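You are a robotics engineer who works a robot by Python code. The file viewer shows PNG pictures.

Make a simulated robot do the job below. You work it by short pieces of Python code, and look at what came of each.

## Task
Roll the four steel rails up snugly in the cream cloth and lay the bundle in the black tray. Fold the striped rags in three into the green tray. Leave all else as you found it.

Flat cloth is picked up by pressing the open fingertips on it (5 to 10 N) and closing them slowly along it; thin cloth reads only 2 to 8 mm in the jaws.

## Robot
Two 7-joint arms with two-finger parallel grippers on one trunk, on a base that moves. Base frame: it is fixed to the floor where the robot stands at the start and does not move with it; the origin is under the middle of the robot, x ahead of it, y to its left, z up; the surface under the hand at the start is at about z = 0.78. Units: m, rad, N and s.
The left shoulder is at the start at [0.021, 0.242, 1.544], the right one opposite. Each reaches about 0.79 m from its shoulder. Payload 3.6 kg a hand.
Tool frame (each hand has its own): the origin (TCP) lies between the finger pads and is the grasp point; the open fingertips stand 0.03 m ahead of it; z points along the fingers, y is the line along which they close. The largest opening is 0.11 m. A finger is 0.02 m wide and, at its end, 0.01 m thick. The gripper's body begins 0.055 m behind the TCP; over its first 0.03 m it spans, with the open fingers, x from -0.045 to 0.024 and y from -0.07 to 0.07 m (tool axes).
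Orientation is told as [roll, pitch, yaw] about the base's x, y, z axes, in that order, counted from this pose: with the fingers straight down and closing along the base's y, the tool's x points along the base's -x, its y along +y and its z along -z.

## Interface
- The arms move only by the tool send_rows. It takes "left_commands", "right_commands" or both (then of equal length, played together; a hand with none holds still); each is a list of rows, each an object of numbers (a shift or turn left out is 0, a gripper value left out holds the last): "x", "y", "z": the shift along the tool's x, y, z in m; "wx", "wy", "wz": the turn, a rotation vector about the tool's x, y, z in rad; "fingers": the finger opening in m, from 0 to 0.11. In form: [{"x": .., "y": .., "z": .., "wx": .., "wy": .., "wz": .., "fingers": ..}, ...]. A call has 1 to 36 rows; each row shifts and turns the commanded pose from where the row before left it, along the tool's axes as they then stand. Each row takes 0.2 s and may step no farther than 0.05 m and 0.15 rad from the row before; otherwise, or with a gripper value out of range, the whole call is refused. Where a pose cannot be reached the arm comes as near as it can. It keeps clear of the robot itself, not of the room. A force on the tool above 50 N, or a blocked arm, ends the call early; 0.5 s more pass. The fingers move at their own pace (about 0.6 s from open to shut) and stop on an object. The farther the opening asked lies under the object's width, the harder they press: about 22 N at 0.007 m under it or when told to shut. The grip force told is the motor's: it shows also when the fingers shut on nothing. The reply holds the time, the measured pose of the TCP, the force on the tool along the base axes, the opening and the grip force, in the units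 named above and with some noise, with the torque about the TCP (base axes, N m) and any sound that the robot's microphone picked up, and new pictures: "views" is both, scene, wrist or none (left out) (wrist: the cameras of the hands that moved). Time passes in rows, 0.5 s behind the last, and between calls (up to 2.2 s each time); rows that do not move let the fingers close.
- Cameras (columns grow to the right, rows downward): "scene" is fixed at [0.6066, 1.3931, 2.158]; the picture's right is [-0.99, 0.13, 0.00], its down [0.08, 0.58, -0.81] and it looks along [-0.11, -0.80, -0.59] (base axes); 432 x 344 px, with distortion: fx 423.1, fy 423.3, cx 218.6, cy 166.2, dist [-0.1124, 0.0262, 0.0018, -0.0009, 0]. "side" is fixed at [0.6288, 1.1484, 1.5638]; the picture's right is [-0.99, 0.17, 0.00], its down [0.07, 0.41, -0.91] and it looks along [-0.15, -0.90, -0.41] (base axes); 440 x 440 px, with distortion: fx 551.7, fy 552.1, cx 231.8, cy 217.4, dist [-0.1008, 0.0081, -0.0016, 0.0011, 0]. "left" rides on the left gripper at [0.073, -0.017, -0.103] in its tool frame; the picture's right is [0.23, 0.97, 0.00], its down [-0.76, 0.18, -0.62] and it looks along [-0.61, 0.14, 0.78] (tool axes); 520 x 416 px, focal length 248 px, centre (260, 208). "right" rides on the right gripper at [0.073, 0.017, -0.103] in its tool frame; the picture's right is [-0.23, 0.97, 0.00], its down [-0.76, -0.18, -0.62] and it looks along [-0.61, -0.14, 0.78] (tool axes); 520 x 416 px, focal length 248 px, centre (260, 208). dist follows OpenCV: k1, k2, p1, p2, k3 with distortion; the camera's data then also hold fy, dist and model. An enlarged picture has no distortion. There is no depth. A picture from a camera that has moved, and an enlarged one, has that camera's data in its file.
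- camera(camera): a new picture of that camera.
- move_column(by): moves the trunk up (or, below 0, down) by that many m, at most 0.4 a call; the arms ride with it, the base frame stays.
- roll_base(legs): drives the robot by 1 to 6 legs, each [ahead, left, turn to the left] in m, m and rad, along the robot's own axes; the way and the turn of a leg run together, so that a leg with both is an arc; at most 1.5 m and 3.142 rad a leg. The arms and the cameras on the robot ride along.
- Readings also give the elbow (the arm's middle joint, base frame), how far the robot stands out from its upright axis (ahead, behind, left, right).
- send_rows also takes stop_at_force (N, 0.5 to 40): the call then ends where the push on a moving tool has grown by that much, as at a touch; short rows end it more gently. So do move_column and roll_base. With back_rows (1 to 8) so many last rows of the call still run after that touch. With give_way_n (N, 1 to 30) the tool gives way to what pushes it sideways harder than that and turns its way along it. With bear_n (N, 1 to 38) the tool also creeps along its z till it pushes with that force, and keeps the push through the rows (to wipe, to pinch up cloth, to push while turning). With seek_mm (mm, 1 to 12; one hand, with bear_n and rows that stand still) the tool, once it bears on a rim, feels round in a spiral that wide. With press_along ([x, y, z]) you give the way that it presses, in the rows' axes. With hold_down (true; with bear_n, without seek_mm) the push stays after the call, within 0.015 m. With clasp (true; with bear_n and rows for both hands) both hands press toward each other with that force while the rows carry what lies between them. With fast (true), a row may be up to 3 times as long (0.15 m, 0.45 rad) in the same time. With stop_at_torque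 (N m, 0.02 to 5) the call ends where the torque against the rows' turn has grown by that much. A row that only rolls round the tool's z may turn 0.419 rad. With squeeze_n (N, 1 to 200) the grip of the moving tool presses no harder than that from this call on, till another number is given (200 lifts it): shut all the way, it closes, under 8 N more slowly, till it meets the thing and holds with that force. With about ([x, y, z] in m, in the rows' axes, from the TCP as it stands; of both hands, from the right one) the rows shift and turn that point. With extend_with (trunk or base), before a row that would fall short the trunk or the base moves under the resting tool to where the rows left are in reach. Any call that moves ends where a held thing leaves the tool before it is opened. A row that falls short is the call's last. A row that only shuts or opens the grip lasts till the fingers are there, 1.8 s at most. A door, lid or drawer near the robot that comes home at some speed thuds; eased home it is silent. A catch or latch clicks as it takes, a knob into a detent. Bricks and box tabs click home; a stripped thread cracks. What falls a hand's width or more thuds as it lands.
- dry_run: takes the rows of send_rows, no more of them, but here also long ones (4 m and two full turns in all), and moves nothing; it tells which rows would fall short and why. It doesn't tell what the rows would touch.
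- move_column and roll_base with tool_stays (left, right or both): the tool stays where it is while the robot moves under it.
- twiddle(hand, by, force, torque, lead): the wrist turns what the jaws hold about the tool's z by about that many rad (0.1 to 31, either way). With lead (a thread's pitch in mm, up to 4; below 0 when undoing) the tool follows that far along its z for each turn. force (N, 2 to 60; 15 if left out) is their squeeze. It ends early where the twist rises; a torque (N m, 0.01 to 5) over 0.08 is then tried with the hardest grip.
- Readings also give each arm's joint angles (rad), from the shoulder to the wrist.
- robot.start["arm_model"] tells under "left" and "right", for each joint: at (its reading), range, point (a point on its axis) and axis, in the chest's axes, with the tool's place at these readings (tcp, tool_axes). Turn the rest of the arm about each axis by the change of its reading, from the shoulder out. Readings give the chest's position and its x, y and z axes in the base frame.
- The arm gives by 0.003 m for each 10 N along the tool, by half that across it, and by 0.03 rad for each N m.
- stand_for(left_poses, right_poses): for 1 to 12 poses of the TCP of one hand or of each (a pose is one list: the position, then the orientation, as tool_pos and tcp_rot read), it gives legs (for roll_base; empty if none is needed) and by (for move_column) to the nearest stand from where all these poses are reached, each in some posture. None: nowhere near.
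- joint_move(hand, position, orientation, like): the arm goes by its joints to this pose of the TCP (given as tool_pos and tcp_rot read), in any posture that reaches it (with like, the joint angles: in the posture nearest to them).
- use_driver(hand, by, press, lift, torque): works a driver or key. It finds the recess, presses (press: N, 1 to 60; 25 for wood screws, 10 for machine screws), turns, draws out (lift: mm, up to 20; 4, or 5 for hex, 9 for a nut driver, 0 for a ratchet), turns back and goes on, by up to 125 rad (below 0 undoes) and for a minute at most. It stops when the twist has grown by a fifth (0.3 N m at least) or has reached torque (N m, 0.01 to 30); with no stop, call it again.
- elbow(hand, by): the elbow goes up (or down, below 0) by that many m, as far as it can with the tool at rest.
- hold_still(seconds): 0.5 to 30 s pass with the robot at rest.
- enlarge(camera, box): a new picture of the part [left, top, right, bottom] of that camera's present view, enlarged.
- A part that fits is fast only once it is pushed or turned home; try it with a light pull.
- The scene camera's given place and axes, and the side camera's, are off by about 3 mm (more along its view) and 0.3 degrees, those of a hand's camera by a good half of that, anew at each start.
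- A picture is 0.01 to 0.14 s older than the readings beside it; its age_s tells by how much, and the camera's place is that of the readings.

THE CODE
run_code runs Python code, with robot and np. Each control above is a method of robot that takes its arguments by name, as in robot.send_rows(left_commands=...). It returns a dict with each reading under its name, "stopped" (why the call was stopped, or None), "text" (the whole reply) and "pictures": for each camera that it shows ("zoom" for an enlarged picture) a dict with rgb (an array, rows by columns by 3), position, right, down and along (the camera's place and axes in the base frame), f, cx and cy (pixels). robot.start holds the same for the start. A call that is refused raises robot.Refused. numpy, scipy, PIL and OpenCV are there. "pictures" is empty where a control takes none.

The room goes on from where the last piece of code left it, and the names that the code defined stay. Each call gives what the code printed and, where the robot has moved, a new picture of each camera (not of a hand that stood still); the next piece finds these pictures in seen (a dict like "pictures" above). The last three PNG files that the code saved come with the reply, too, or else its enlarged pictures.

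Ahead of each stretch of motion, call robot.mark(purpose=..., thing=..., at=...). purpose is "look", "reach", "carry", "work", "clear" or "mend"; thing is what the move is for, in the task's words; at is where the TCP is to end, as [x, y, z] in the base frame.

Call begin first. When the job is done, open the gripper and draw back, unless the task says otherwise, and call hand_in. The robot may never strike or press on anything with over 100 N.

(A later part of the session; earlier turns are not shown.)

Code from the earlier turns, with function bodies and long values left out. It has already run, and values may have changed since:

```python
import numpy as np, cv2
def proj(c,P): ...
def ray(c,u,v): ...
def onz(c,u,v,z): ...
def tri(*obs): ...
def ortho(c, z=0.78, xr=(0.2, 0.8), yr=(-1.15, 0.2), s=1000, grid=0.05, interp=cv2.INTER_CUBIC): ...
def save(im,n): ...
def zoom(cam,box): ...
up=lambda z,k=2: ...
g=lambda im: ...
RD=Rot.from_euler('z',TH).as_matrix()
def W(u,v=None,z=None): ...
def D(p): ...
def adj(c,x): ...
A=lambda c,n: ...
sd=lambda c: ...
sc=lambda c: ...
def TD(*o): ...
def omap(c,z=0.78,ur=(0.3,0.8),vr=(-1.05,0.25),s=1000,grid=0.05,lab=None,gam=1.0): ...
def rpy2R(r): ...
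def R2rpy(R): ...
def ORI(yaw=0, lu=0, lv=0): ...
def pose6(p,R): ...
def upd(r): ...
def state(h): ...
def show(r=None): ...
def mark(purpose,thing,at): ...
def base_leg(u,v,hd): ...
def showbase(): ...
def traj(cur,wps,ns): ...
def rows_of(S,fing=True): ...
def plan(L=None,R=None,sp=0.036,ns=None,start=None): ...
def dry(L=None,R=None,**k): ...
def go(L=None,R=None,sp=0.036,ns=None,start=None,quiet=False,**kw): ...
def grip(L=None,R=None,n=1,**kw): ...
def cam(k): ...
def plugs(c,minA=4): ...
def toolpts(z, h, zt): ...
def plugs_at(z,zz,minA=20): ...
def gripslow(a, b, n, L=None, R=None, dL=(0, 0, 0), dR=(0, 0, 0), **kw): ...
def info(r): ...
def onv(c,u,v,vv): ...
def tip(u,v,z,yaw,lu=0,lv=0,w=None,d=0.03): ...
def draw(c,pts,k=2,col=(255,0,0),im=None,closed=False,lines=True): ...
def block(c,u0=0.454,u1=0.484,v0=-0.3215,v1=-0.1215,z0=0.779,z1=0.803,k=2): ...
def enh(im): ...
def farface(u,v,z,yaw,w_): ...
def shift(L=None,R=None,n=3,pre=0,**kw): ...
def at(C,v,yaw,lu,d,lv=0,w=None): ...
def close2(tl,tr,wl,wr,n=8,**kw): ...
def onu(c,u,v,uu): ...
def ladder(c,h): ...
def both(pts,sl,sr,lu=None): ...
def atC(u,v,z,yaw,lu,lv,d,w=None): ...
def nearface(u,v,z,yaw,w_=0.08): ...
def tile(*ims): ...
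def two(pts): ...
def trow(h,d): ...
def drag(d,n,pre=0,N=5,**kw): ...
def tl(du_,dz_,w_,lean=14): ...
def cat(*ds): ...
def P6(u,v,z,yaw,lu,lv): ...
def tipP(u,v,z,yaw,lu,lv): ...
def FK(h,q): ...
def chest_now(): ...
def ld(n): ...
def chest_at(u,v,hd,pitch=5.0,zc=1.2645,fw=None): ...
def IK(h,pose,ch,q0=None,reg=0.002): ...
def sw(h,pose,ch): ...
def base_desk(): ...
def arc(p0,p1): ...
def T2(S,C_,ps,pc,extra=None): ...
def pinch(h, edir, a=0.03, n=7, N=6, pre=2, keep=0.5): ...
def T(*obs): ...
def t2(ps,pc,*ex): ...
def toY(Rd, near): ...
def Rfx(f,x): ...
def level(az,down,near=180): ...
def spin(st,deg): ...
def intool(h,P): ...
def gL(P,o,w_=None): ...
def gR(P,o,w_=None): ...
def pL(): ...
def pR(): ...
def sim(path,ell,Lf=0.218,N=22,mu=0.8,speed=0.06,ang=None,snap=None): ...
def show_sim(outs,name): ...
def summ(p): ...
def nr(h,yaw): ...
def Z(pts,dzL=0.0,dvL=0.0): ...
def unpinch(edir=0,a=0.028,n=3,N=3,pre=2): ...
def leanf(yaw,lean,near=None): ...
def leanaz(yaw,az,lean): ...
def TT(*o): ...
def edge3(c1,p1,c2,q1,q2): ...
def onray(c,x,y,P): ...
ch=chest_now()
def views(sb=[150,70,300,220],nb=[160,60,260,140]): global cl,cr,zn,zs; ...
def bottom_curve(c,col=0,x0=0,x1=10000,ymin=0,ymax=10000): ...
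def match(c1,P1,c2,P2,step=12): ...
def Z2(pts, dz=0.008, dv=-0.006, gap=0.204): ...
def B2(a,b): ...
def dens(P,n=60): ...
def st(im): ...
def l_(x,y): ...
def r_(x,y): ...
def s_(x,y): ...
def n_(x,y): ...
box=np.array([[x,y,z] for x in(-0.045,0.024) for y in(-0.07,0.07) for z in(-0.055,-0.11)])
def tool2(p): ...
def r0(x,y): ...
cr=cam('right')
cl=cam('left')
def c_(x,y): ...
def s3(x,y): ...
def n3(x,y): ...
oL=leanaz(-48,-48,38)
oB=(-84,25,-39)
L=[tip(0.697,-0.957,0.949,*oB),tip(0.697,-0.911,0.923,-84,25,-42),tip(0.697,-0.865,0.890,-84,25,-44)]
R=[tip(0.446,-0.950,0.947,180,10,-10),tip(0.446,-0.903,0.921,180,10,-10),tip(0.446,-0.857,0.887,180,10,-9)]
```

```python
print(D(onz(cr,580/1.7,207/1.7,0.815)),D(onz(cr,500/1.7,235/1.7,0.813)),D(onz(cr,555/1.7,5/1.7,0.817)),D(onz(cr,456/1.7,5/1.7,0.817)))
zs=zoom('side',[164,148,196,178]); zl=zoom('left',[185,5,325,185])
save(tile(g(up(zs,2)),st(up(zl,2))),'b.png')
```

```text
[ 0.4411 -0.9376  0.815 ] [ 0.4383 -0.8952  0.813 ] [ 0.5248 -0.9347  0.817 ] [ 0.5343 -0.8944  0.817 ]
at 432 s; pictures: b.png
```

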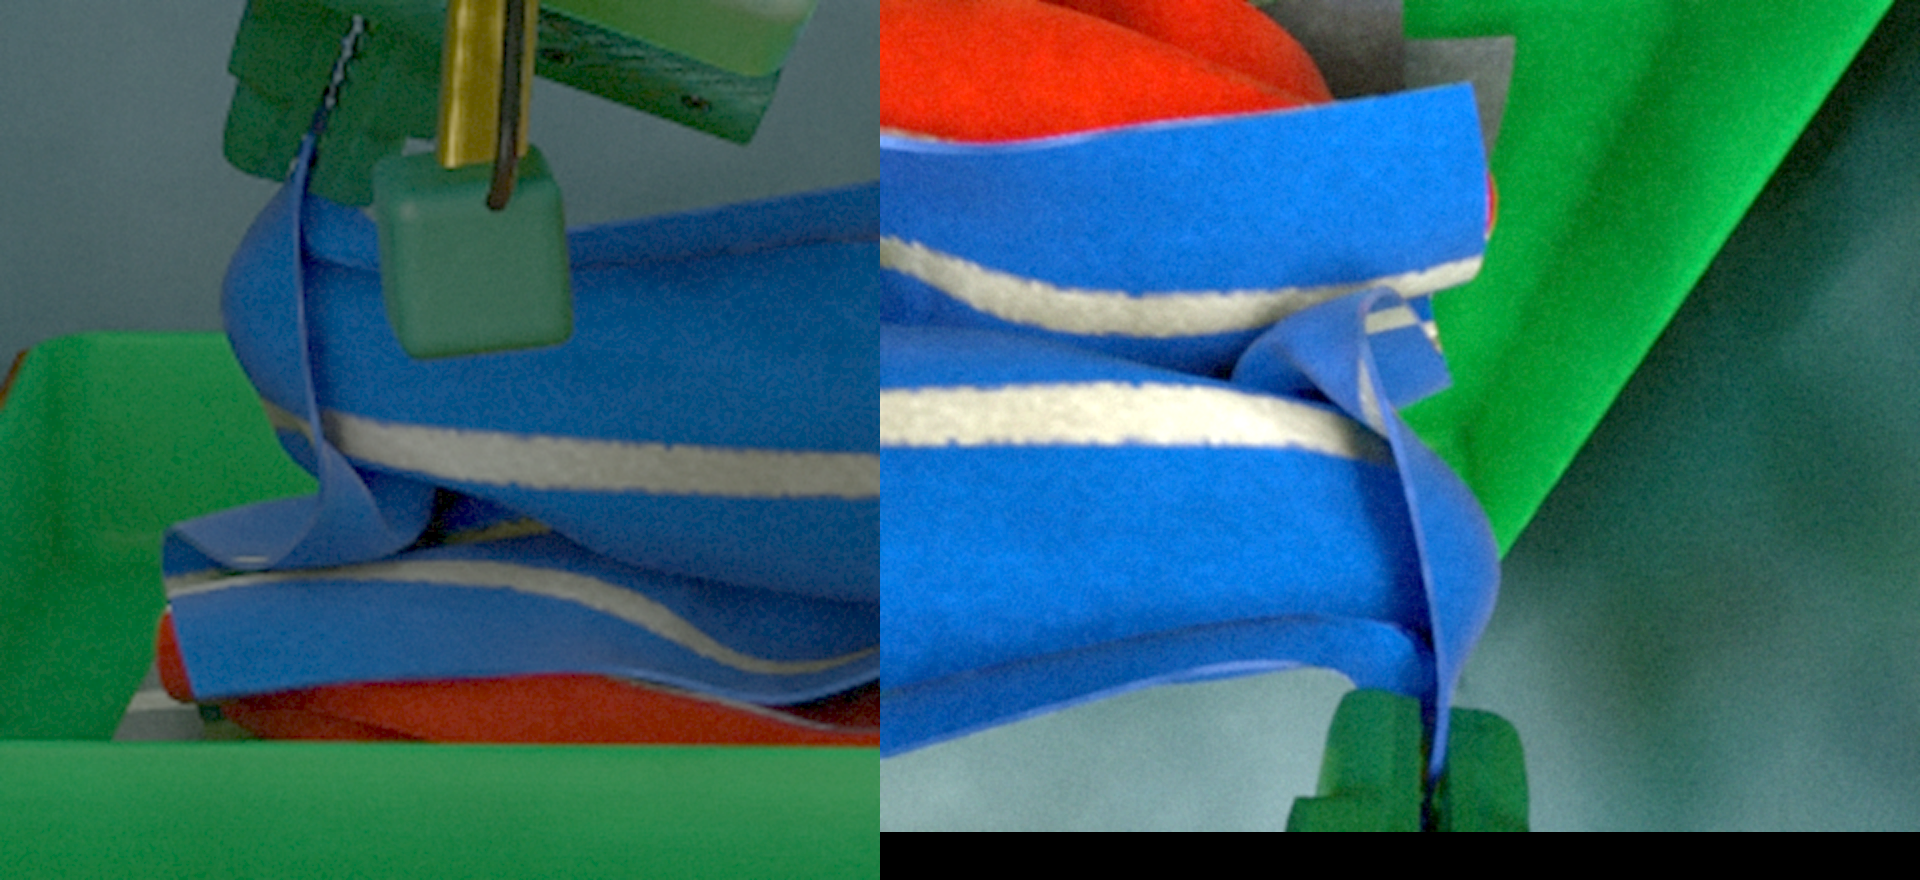

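```python
for o in [(-95,25,-15),(-95,32,-8),(-100,35,0),(-95,38,8)]:
    q=None
    for P in [(0.70,-0.85,0.878),(0.70,-0.905,0.85),(0.70,-0.93,0.832)]:
        w=tip(*P,*o); q,e,PP=IK('left',w,ch,q); Rg=RD.T@ORI(*w[3:6]); B=np.array(w[:3])+box@Rg.T
        print(o,P,round(e,4),np.round(q,2),'maxu',round(B[:,0].max(),3),'minz',round(B[:,2].min(),3),'cam',np.round(np.array(w[:3])+Rg@[0.073,-0.017,-0.103],3))
    dry(L=[tip(*P,*o) for P in [(0.70,-0.85,0.878),(0.70,-0.905,0.85),(0.70,-0.93,0.832)]],R=[tip(0.449,v,z,180,10,-6) for v,z in [(-0.848,0.872),(-0.902,0.841),(-0.916,0.826)]])
```

```text
(-95, 25, -15) (0.7, -0.85, 0.878) 0.0 [ 1.52  0.5  -1.76  1.22  1.37 -1.3   0.56] maxu 0.732 minz 0.917 cam [ 0.644 -0.744  0.973]
(-95, 25, -15) (0.7, -0.905, 0.85) 0.0 [ 1.45  0.24 -1.73  0.75  1.39 -1.17  0.33] maxu 0.732 minz 0.889 cam [ 0.644 -0.799  0.945]
(-95, 25, -15) (0.7, -0.93, 0.832) 0.0029 [ 1.38 -0.04 -1.66  0.2   1.45 -1.02 -0.01] maxu 0.732 minz 0.871 cam [ 0.644 -0.824  0.927]
9 rows: left hand would fall short: row 9 (row 9: the arm is stretched; short by 0.004 m and 0.0 rad; the last pose is in reach with the trunk moved by -0.1 m; with extend_with the robot looks for a place from which the rows are in reach)
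(-95, 32, -8) (0.7, -0.85, 0.878) 0.0 [ 1.52  0.39 -1.78  1.13  1.36 -1.49  0.66] maxu 0.718 minz 0.91 cam [ 0.627 -0.758  0.975]
(-95, 32, -8) (0.7, -0.905, 0.85) 0.0001 [ 1.43  0.08 -1.75  0.53  1.36 -1.29  0.36] maxu 0.718 minz 0.882 cam [ 0.627 -0.813  0.947]
(-95, 32, -8) (0.7, -0.93, 0.832) 0.015 [ 1.38 -0.09 -1.74  0.2   1.35 -1.11  0.15] maxu 0.718 minz 0.864 cam [ 0.627 -0.838  0.929]
10 rows: left hand would fall short: row 10 (row 10: the arm is stretched; short by 0.021 m and 0.0 rad; the last pose is in reach with the trunk moved by -0.15 m; with extend_with the robot looks for a place from which the rows are in reach)
(-100, 35, 0) (0.7, -0.85, 0.878) 0.0001 [ 1.48  0.26 -1.73  0.94  1.41 -1.66  0.58] maxu 0.711 minz 0.904 cam [ 0.62  -0.775  0.985]
(-100, 35, 0) (0.7, -0.905, 0.85) 0.0122 [ 1.4  -0.12 -1.74  0.2   1.36 -1.33  0.17] maxu 0.711 minz 0.876 cam [ 0.62  -0.83   0.957]
(-100, 35, 0) (0.7, -0.93, 0.832) 0.0337 [ 1.38 -0.12 -1.77  0.19  1.34 -1.22  0.16] maxu 0.711 minz 0.858 cam [ 0.62  -0.855  0.939]
12 rows: left hand would fall short: row 11, 12 (row 11: the arm is stretched; short by 0.017 m and 0.0 rad; the last pose is in reach with the trunk moved by -0.2 m; with extend_with the robot looks for a place from which the rows are in reach)
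(-95, 38, 8) (0.7, -0.85, 0.878) 0.0001 [ 1.42  0.09 -1.6   0.63  1.34 -1.79  0.6 ] maxu 0.704 minz 0.895 cam [ 0.604 -0.795  0.983]
(-95, 38, 8) (0.7, -0.905, 0.85) 0.0323 [ 1.38 -0.14 -1.64  0.19  1.23 -1.44  0.33] maxu 0.704 minz 0.867 cam [ 0.604 -0.85   0.955]
(-95, 38, 8) (0.7, -0.93, 0.832) 0.0536 [ 1.36 -0.15 -1.67  0.19  1.22 -1.34  0.32] maxu 0.704 minz 0.849 cam [ 0.604 -0.875  0.937]
13 rows: left hand would fall short: row 11, 12, 13 (row 11: the arm is stretched; short by 0.009 m and 0.0 rad; the last pose is in reach with the trunk moved by -0.25 m; with extend_with the robot looks for a place from which the rows are in reach)
at 432 s; pictures: scene, side
```

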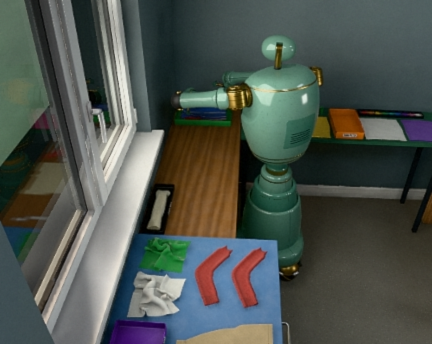

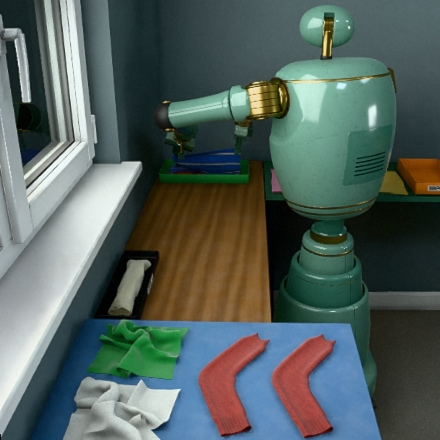

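```python
L=[tip(0.699,-0.856,0.886,-92,26,-25),tip(0.700,-0.851,0.880,-100,26,-8)]
R=[tip(0.448,-0.851,0.880,180,10,-8),tip(0.449,-0.848,0.873,180,10,-7)]
dry(L=L,R=R)
mark('work','blue striped rag',L[-1])
r=go(L=L,R=R)
views([158,120,258,190],[170,78,245,130])
zs=zoom('side',[164,148,196,178]); zl=zoom('left',[185,25,345,185])
save(tile(g(up(zs,1.8)),st(up(zl,1.8))),'c.png')
```

```text
7 rows: every row is in reach
["left joints allow a turn about the tool's z of: [3.491, -2.443]", "right joints allow a turn about the tool's z of: [5.411, -0.524]"]
left p [ 0.6862 -0.8472  0.9059] o [-100.    26.1   -7.7] w 0.002 gf 22.0 F [-1.2 -0.   0.5] elb [ 0.6  -0.55  1.17] q [ 1.6   0.38 -1.9   1.08  1.54 -1.37  0.48]
right p [ 0.4444 -0.8443  0.9024] o [179.9  10.   -6.9] w 0.002 gf 21.9 F [ 0.4 -0.8  0.3] elb [ 0.13 -0.86  1.1 ] q [ 1.3   0.08 -1.42  1.33  1.53 -1.74 -2.34]
at 434 s; pictures: scene, right, left, side, b.png, a.png, c.png
```

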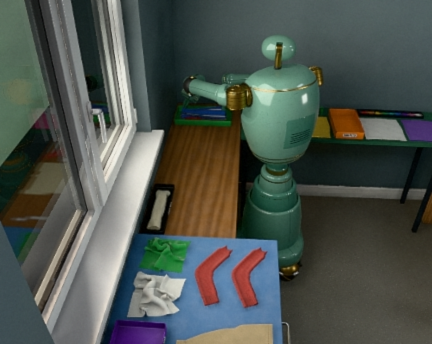

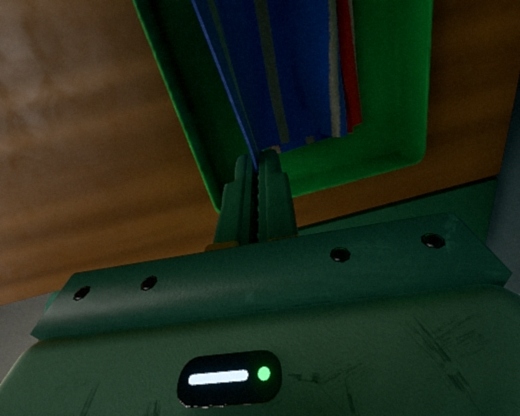

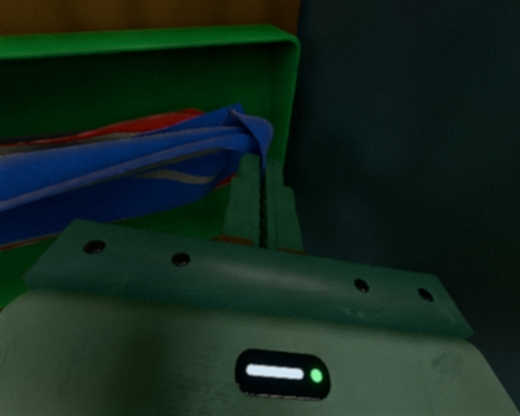

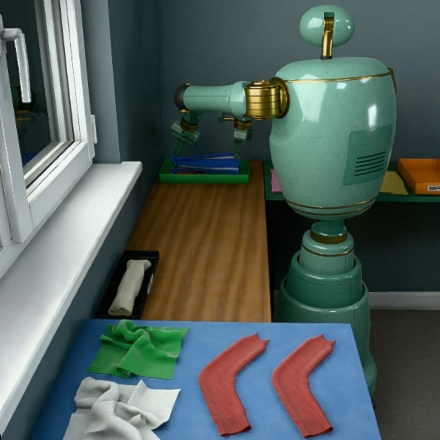

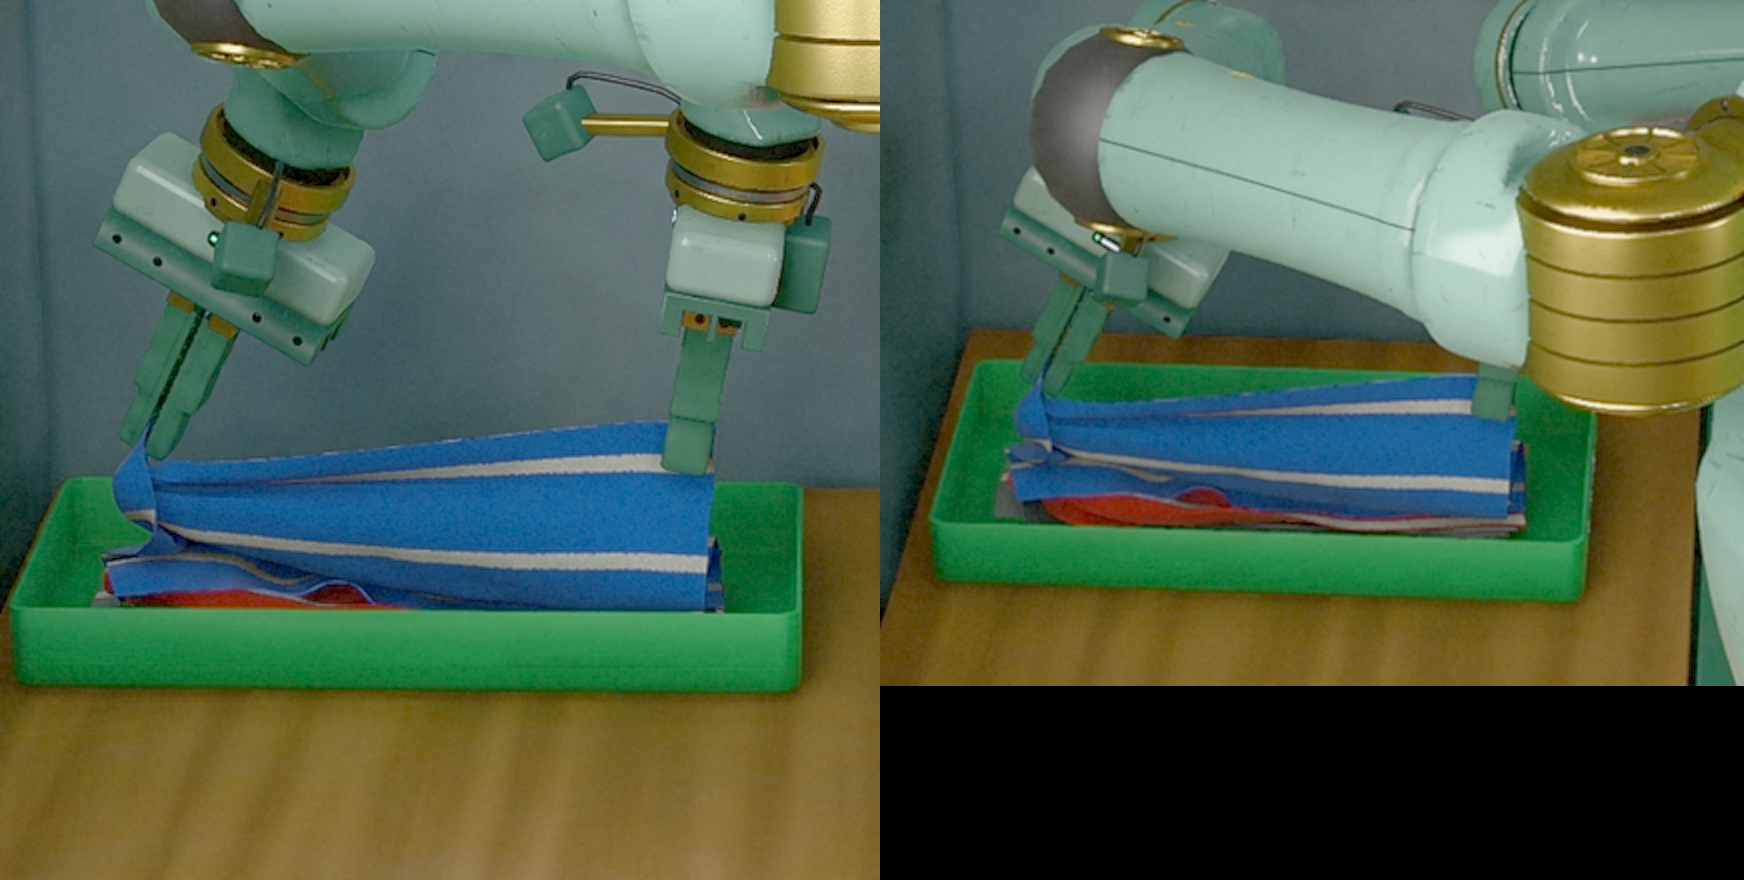

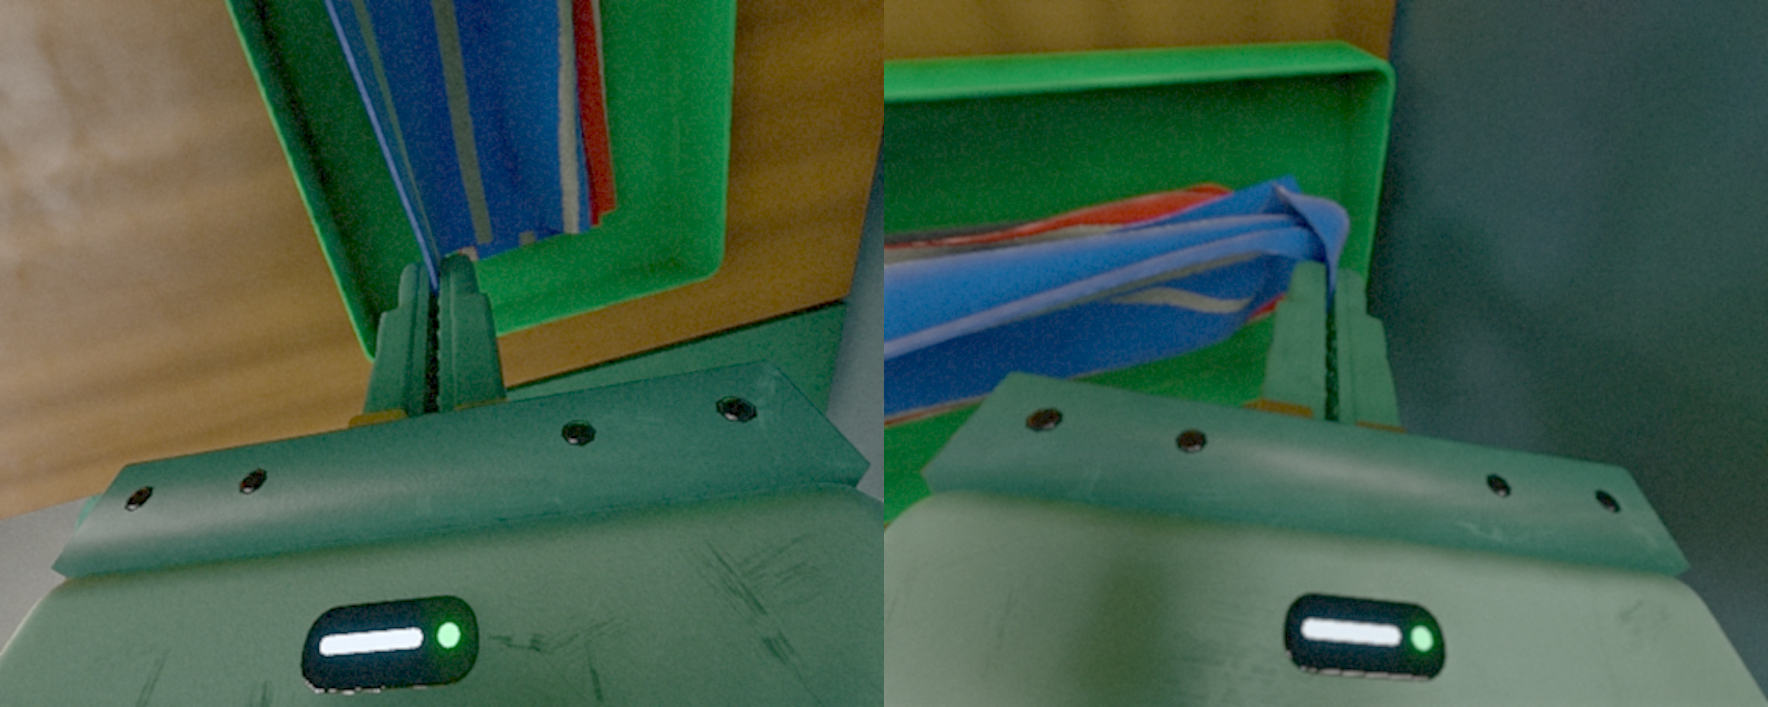

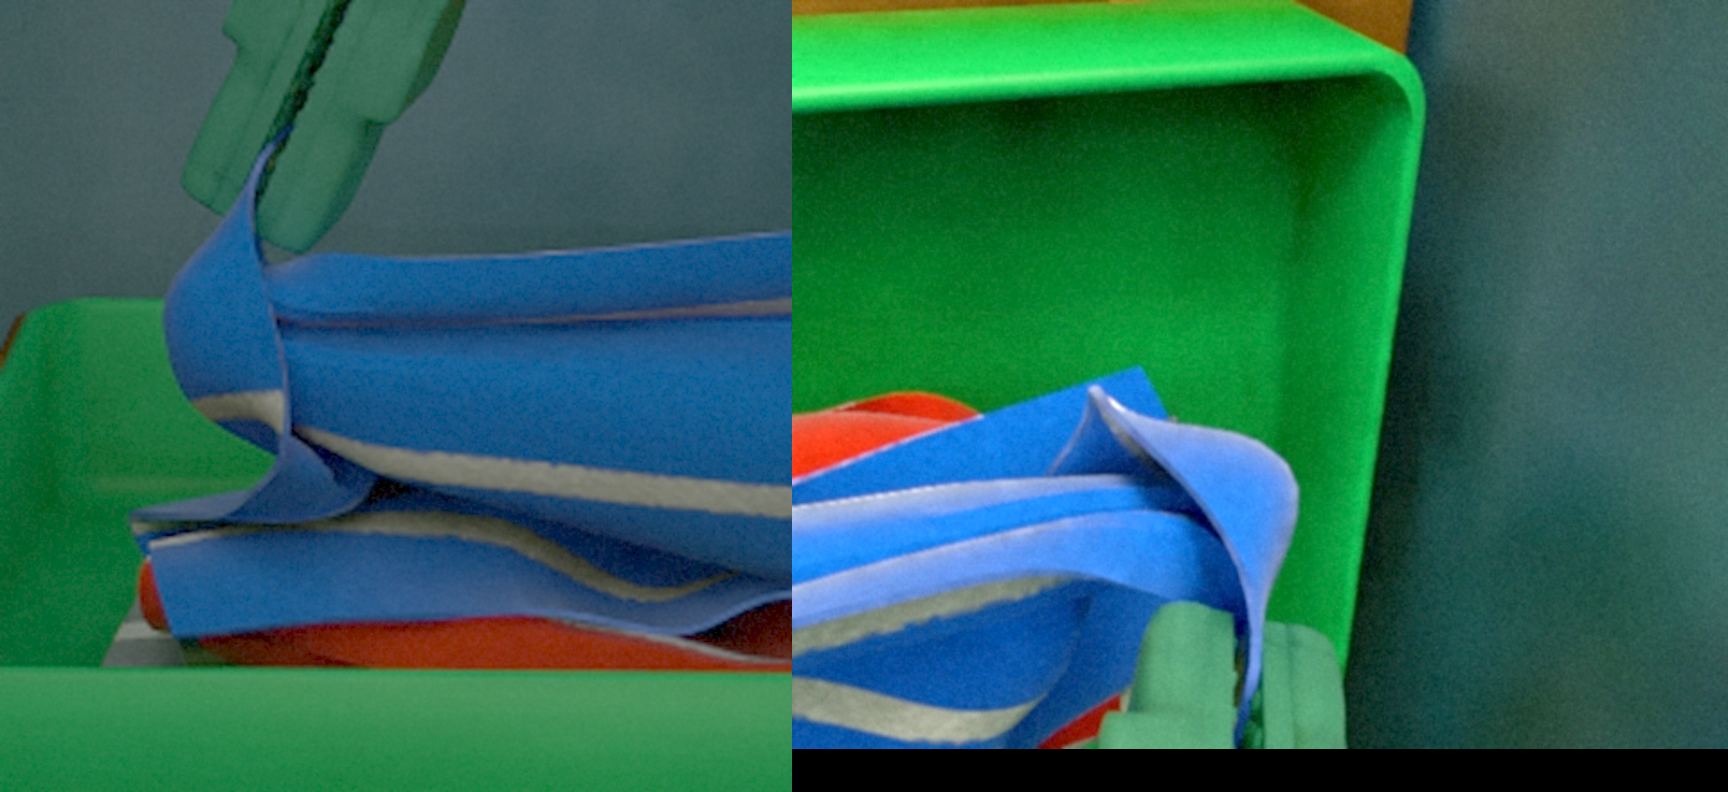

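```python
L=[tip(0.699,-0.854,0.875,-110,25,-18),tip(0.698,-0.876,0.872,-122,24,-28),tip(0.698,-0.906,0.854,-128,24,-32)]
R=[tip(0.449,-0.849,0.866,180,10,-7),tip(0.449,-0.870,0.862,180,10,-6),tip(0.449,-0.900,0.840,180,10,-5)]
q=None
for w in L+[tip(0.698,-0.925,0.836,-128,24,-32)]:
    q,e,PP=IK('left',w,ch,q); Rg=RD.T@ORI(*w[3:6]); B=np.array(w[:3])+box@Rg.T
    print(round(e,4),np.round(q,2),'x',np.round(Rg[:,0],2),'maxu',round(B[:,0].max(),3),'minz',round(B[:,2].min(),3),'cam',np.round(np.array(w[:3])+Rg@[0.073,-0.017,-0.103],3))
dry(L=L,R=R,ns=[3,3,4])
```

```text
0.0 [ 1.58  0.51 -1.89  1.25  1.35 -1.16  0.32] x [ 0.43  0.89 -0.12] maxu 0.732 minz 0.911 cam [ 0.663 -0.742  0.973]
0.0 [ 1.56  0.54 -1.9   1.26  1.18 -0.92  0.09] x [ 0.65  0.75 -0.15] maxu 0.73 minz 0.897 cam [ 0.686 -0.751  0.959]
0.0 [ 1.51  0.45 -1.91  1.1   1.13 -0.77 -0.07] x [ 0.73  0.67 -0.13] maxu 0.727 minz 0.873 cam [ 0.696 -0.778  0.937]
0.0 [ 1.46  0.35 -1.9   0.92  1.18 -0.7  -0.18] x [ 0.73  0.67 -0.13] maxu 0.727 minz 0.855 cam [ 0.696 -0.797  0.919]
10 rows: every row is in reach
at 434 s; pictures: scene, side
```

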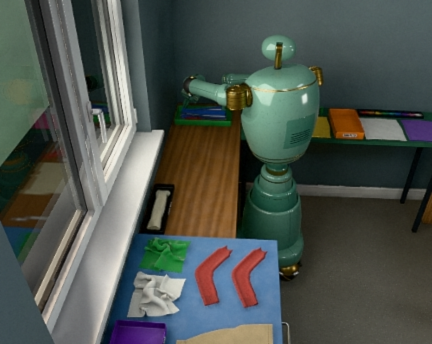

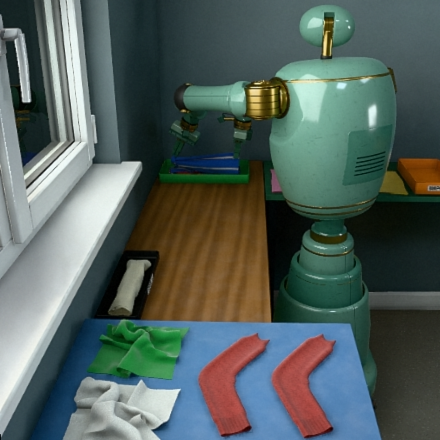

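```python
L=[tip(0.699,-0.854,0.875,-110,21,-18),tip(0.699,-0.876,0.872,-120,15,-28),tip(0.699,-0.906,0.854,-126,12,-33)]
for w in L+[tip(0.70,-0.925,0.836,-126,12,-33)]:
    q,e,PP=IK('left',w,ch); Rg=RD.T@ORI(*w[3:6]); B=np.array(w[:3])+box@Rg.T
    print(round(e,4),'maxu',round(B[:,0].max(),3),'minz',round(B[:,2].min(),3),'cam',np.round(np.array(w[:3])+Rg@[0.073,-0.017,-0.103],3))
dry(L=L,R=R,ns=[3,3,4])
mark('work','blue striped rag',L[-1])
r=go(L=L,R=R,ns=[3,3,4])
views([158,125,258,190],[170,80,245,130])
zs=zoom('side',[164,148,196,178]); zl=zoom('left',[165,25,345,205])
save(tile(g(up(zs,1.8)),st(up(zl,1.8))),'c.png')
```

```text
0.0 maxu 0.739 minz 0.916 cam [ 0.67  -0.742  0.975]
0.0 maxu 0.748 minz 0.907 cam [ 0.698 -0.75   0.959]
0.0001 maxu 0.751 minz 0.883 cam [ 0.712 -0.776  0.932]
0.0001 maxu 0.752 minz 0.865 cam [ 0.713 -0.795  0.914]
10 rows: every row is in reach
["left joints allow a turn about the tool's z of: [2.443, -3.491]", "right joints allow a turn about the tool's z of: [5.585, -0.349]"]
left p [ 0.6937 -0.8901  0.879 ] o [-126.2   12.   -33.3] w 0.002 gf 22.0 F [-2.4  0.3  0.1] elb [ 0.61 -0.52  1.13] q [ 1.43  0.49 -1.72  0.99  1.48 -0.74 -0.42]
right p [ 0.4439 -0.8974  0.8697] o [179.9  10.   -5. ] w 0.002 gf 22.2 F [ 1.4 -0.8  0.5] elb [ 0.12 -0.86  1.09] q [ 1.26  0.07 -1.38  1.1   1.49 -1.6  -2.62]
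at 436 s; pictures: scene, right, left, side, b.png, a.png, c.png
```

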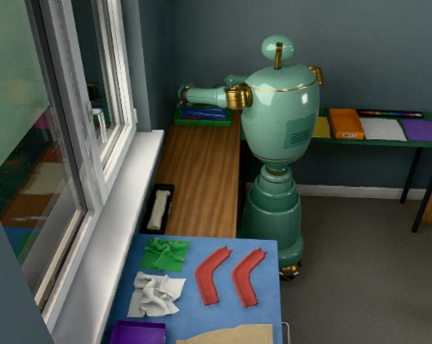

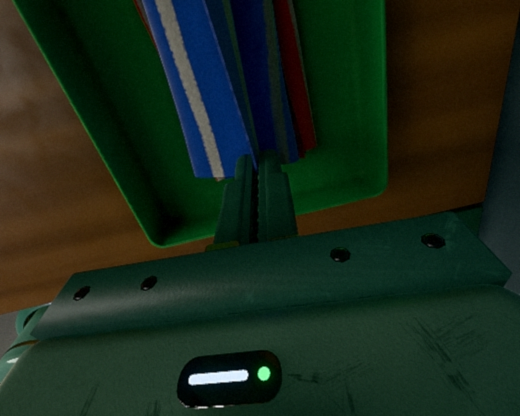

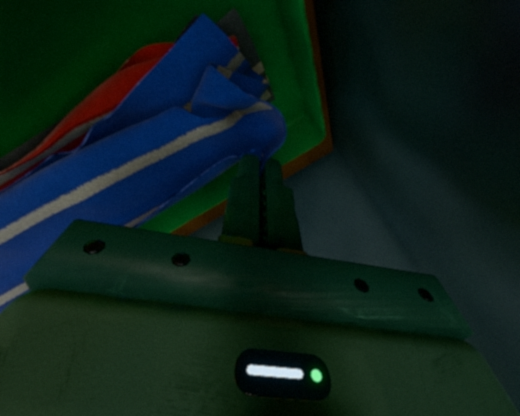

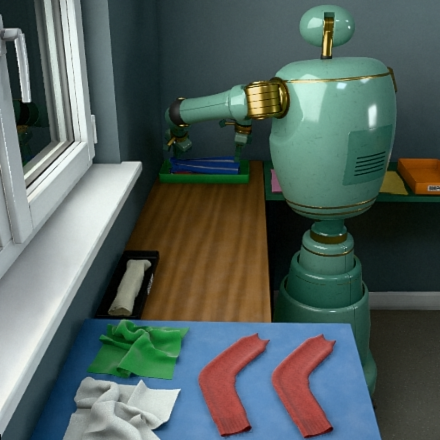

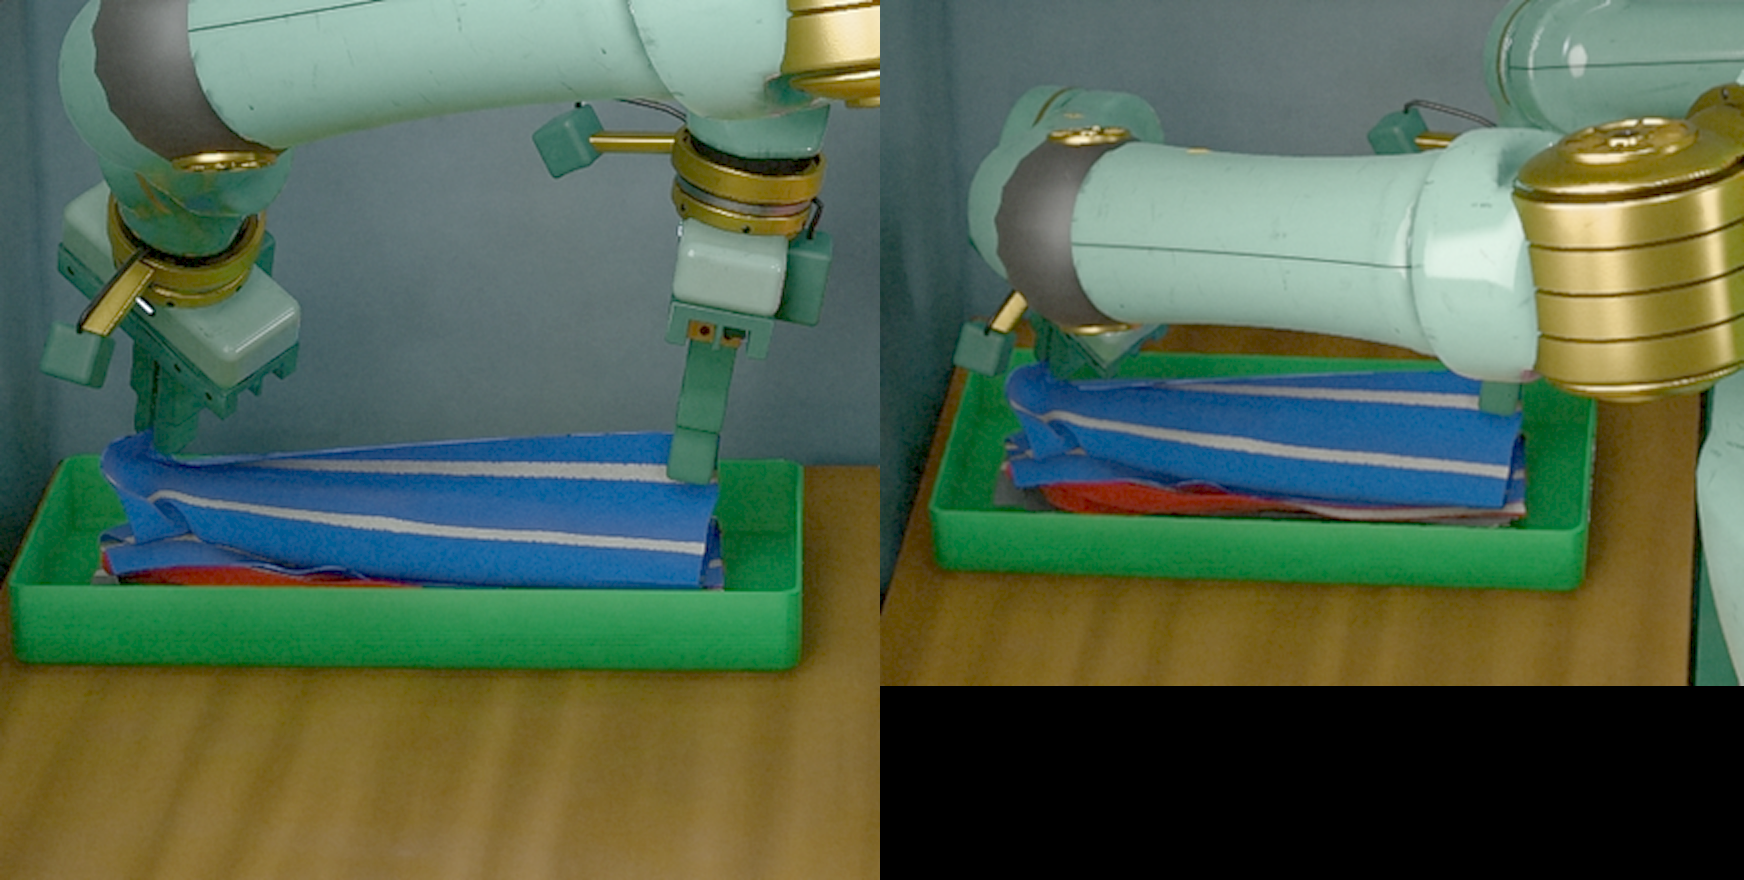

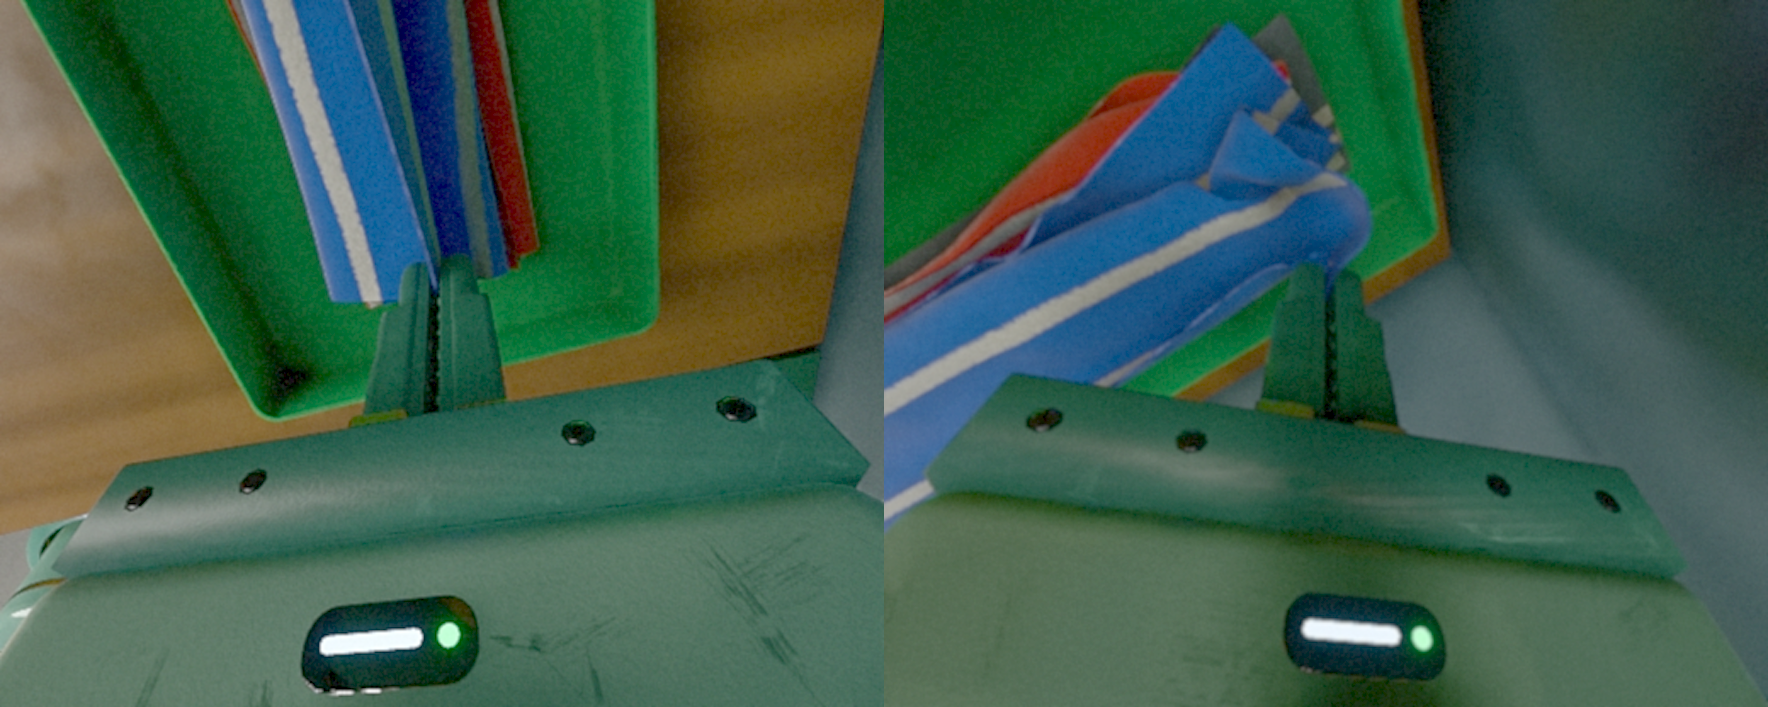

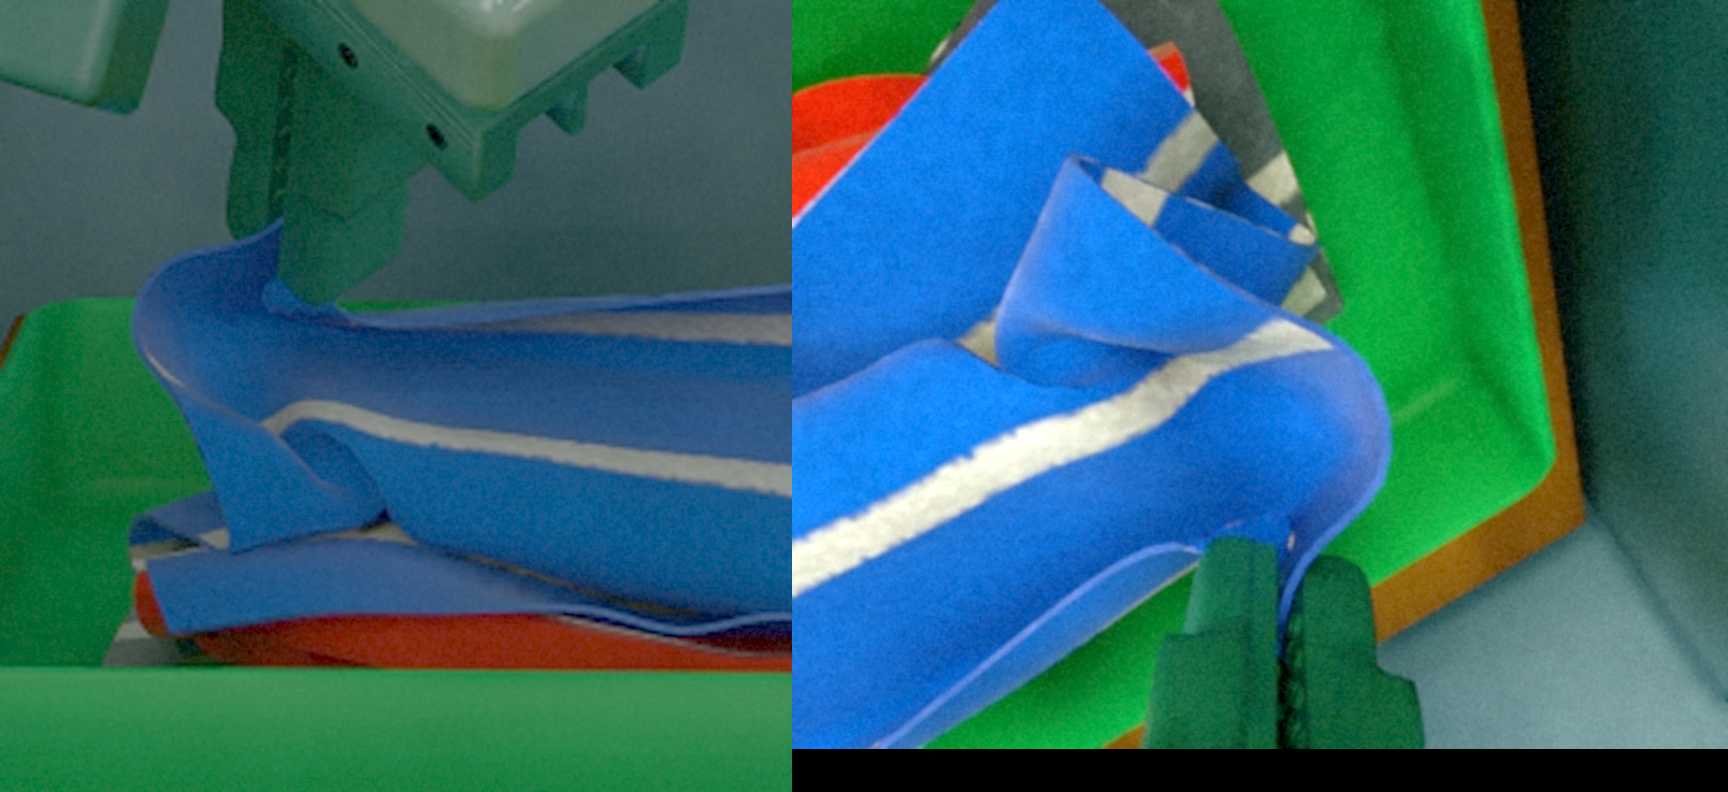

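```python
S5=sd(zs)
def L5(x,y): return (zl,(x-792)/1.8,y/1.8)
def s5(x,y): return (S5,x/1.8,y/1.8)
for nm,a,b in [('D corner',(1060,-40),(170,634)),('st5 end',(1205,125),(150,553)),('near fold end',(1075,155),(232,552)),('st2 end',(1310,332),(165,372)),('kink',(995,330),(387,515)),('st2 mid',(1165,385),(300,410))]:
    if nm=='D corner': print(nm,TT((cl,(1228-884)/1.7,23/1.7),s5(*b))); continue
    print(nm,TT(L5(*a),s5(*b)))
zs2=zoom('side',[158,125,258,190]); zn2=zoom('scene',[170,80,245,130]); S_,N_=sd(zs2),sc(zn2)
for nm,b,c in [('st2 right',(705,548),(1511,470)),('st2 mid',(400,524),(1245,442)),('near fold right',(700,583),(1508,500))]:
    print(nm,TT((S_,b[0]/2,b[1]/2),(N_,(c[0]-880)/2,c[1]/2)))
print('right cam',D(onz(cr,330/1.7,300/1.7,0.818)),D(onz(cr,372/1.7,300/1.7,0.826)),D(onz(cr,507/1.7,270/1.7,0.815)),D(onz(cr,538/1.7,250/1.7,0.803)))
```

```text
D corner (array([ 0.7124, -0.846 ,  0.809 ]), array([0.4, 0.4]))
st5 end (array([ 0.7191, -0.8694,  0.8148]), array([0.8, 0.8]))
near fold end (array([ 0.704 , -0.8603,  0.8181]), array([0.8, 0.8]))
st2 end (array([ 0.717 , -0.8783,  0.8432]), array([1.4, 1.4]))
kink (array([ 0.6814, -0.8745,  0.8188]), array([2.5, 2.5]))
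st2 mid (array([ 0.6967, -0.8836,  0.8339]), array([2.8, 2.8]))
st2 right (array([ 0.4398, -0.8763,  0.8133]), array([0.3, 0.3]))
st2 mid (array([ 0.5854, -0.8782,  0.8236]), array([3.6, 3.6]))
near fold right (array([ 0.4414, -0.8679,  0.799 ]), array([0.3, 0.3]))
right cam [ 0.4474 -0.8531  0.818 ] [ 0.4456 -0.8715  0.826 ] [ 0.4402 -0.9269  0.815 ] [ 0.4414 -0.943   0.803 ]
at 436 s; pictures: 817_zoom.png, 818_zoom.png
```

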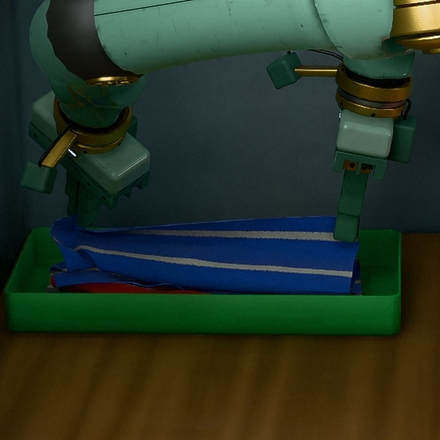

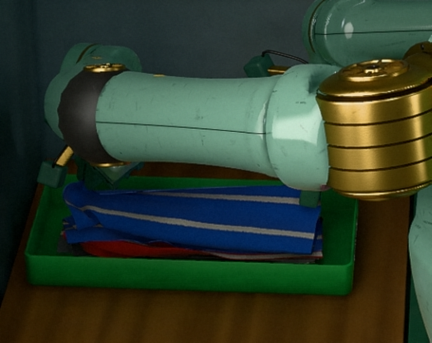

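```python
L=[tip(0.700,-0.899,0.843,-124,12,-31),tip(0.701,-0.903,0.832,-120,12,-28)]
R=[tip(0.449,-0.899,0.832,180,10,-4),tip(0.449,-0.905,0.823,180,10,-2)]
for w in L:
    q,e,PP=IK('left',w,ch); Rg=RD.T@ORI(*w[3:6]); B=np.array(w[:3])+box@Rg.T
    print(round(e,4),'maxu',round(B[:,0].max(),3),'minz',round(B[:,2].min(),3),'cam',np.round(np.array(w[:3])+Rg@[0.073,-0.017,-0.103],3))
dry(L=L,R=R,ns=[3,3])
mark('work','blue striped rag',L[-1])
r=go(L=L,R=R,ns=[3,3])
views([158,125,258,190],[170,80,245,130])
zs=zoom('side',[164,148,196,178]); zl=zoom('left',[165,25,345,205])
save(tile(g(up(zs,1.8)),st(up(zl,1.8))),'c.png')
```

```text
0.0 maxu 0.753 minz 0.875 cam [ 0.71  -0.77   0.925]
0.0 maxu 0.755 minz 0.87 cam [ 0.705 -0.777  0.918]
6 rows: every row is in reach
["left joints allow a turn about the tool's z of: [2.618, -3.316]", "right joints allow a turn about the tool's z of: [5.76, -0.175]"]
left p [ 0.6954 -0.8888  0.8577] o [-120.1   11.8  -27.6] w 0.002 gf 22.4 F [-2.6 -0.1  0.5] elb [ 0.6  -0.54  1.13] q [ 1.42  0.4  -1.74  0.85  1.58 -0.81 -0.37]
right p [ 0.444  -0.9043  0.8518] o [180.2  10.   -2.1] w 0.002 gf 22.2 F [ 2.2 -0.8  0.5] elb [ 0.13 -0.85  1.08] q [ 1.23  0.05 -1.35  1.    1.51 -1.55 -2.74]
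at 438 s; pictures: scene, right, left, side, b.png, a.png, c.png
```

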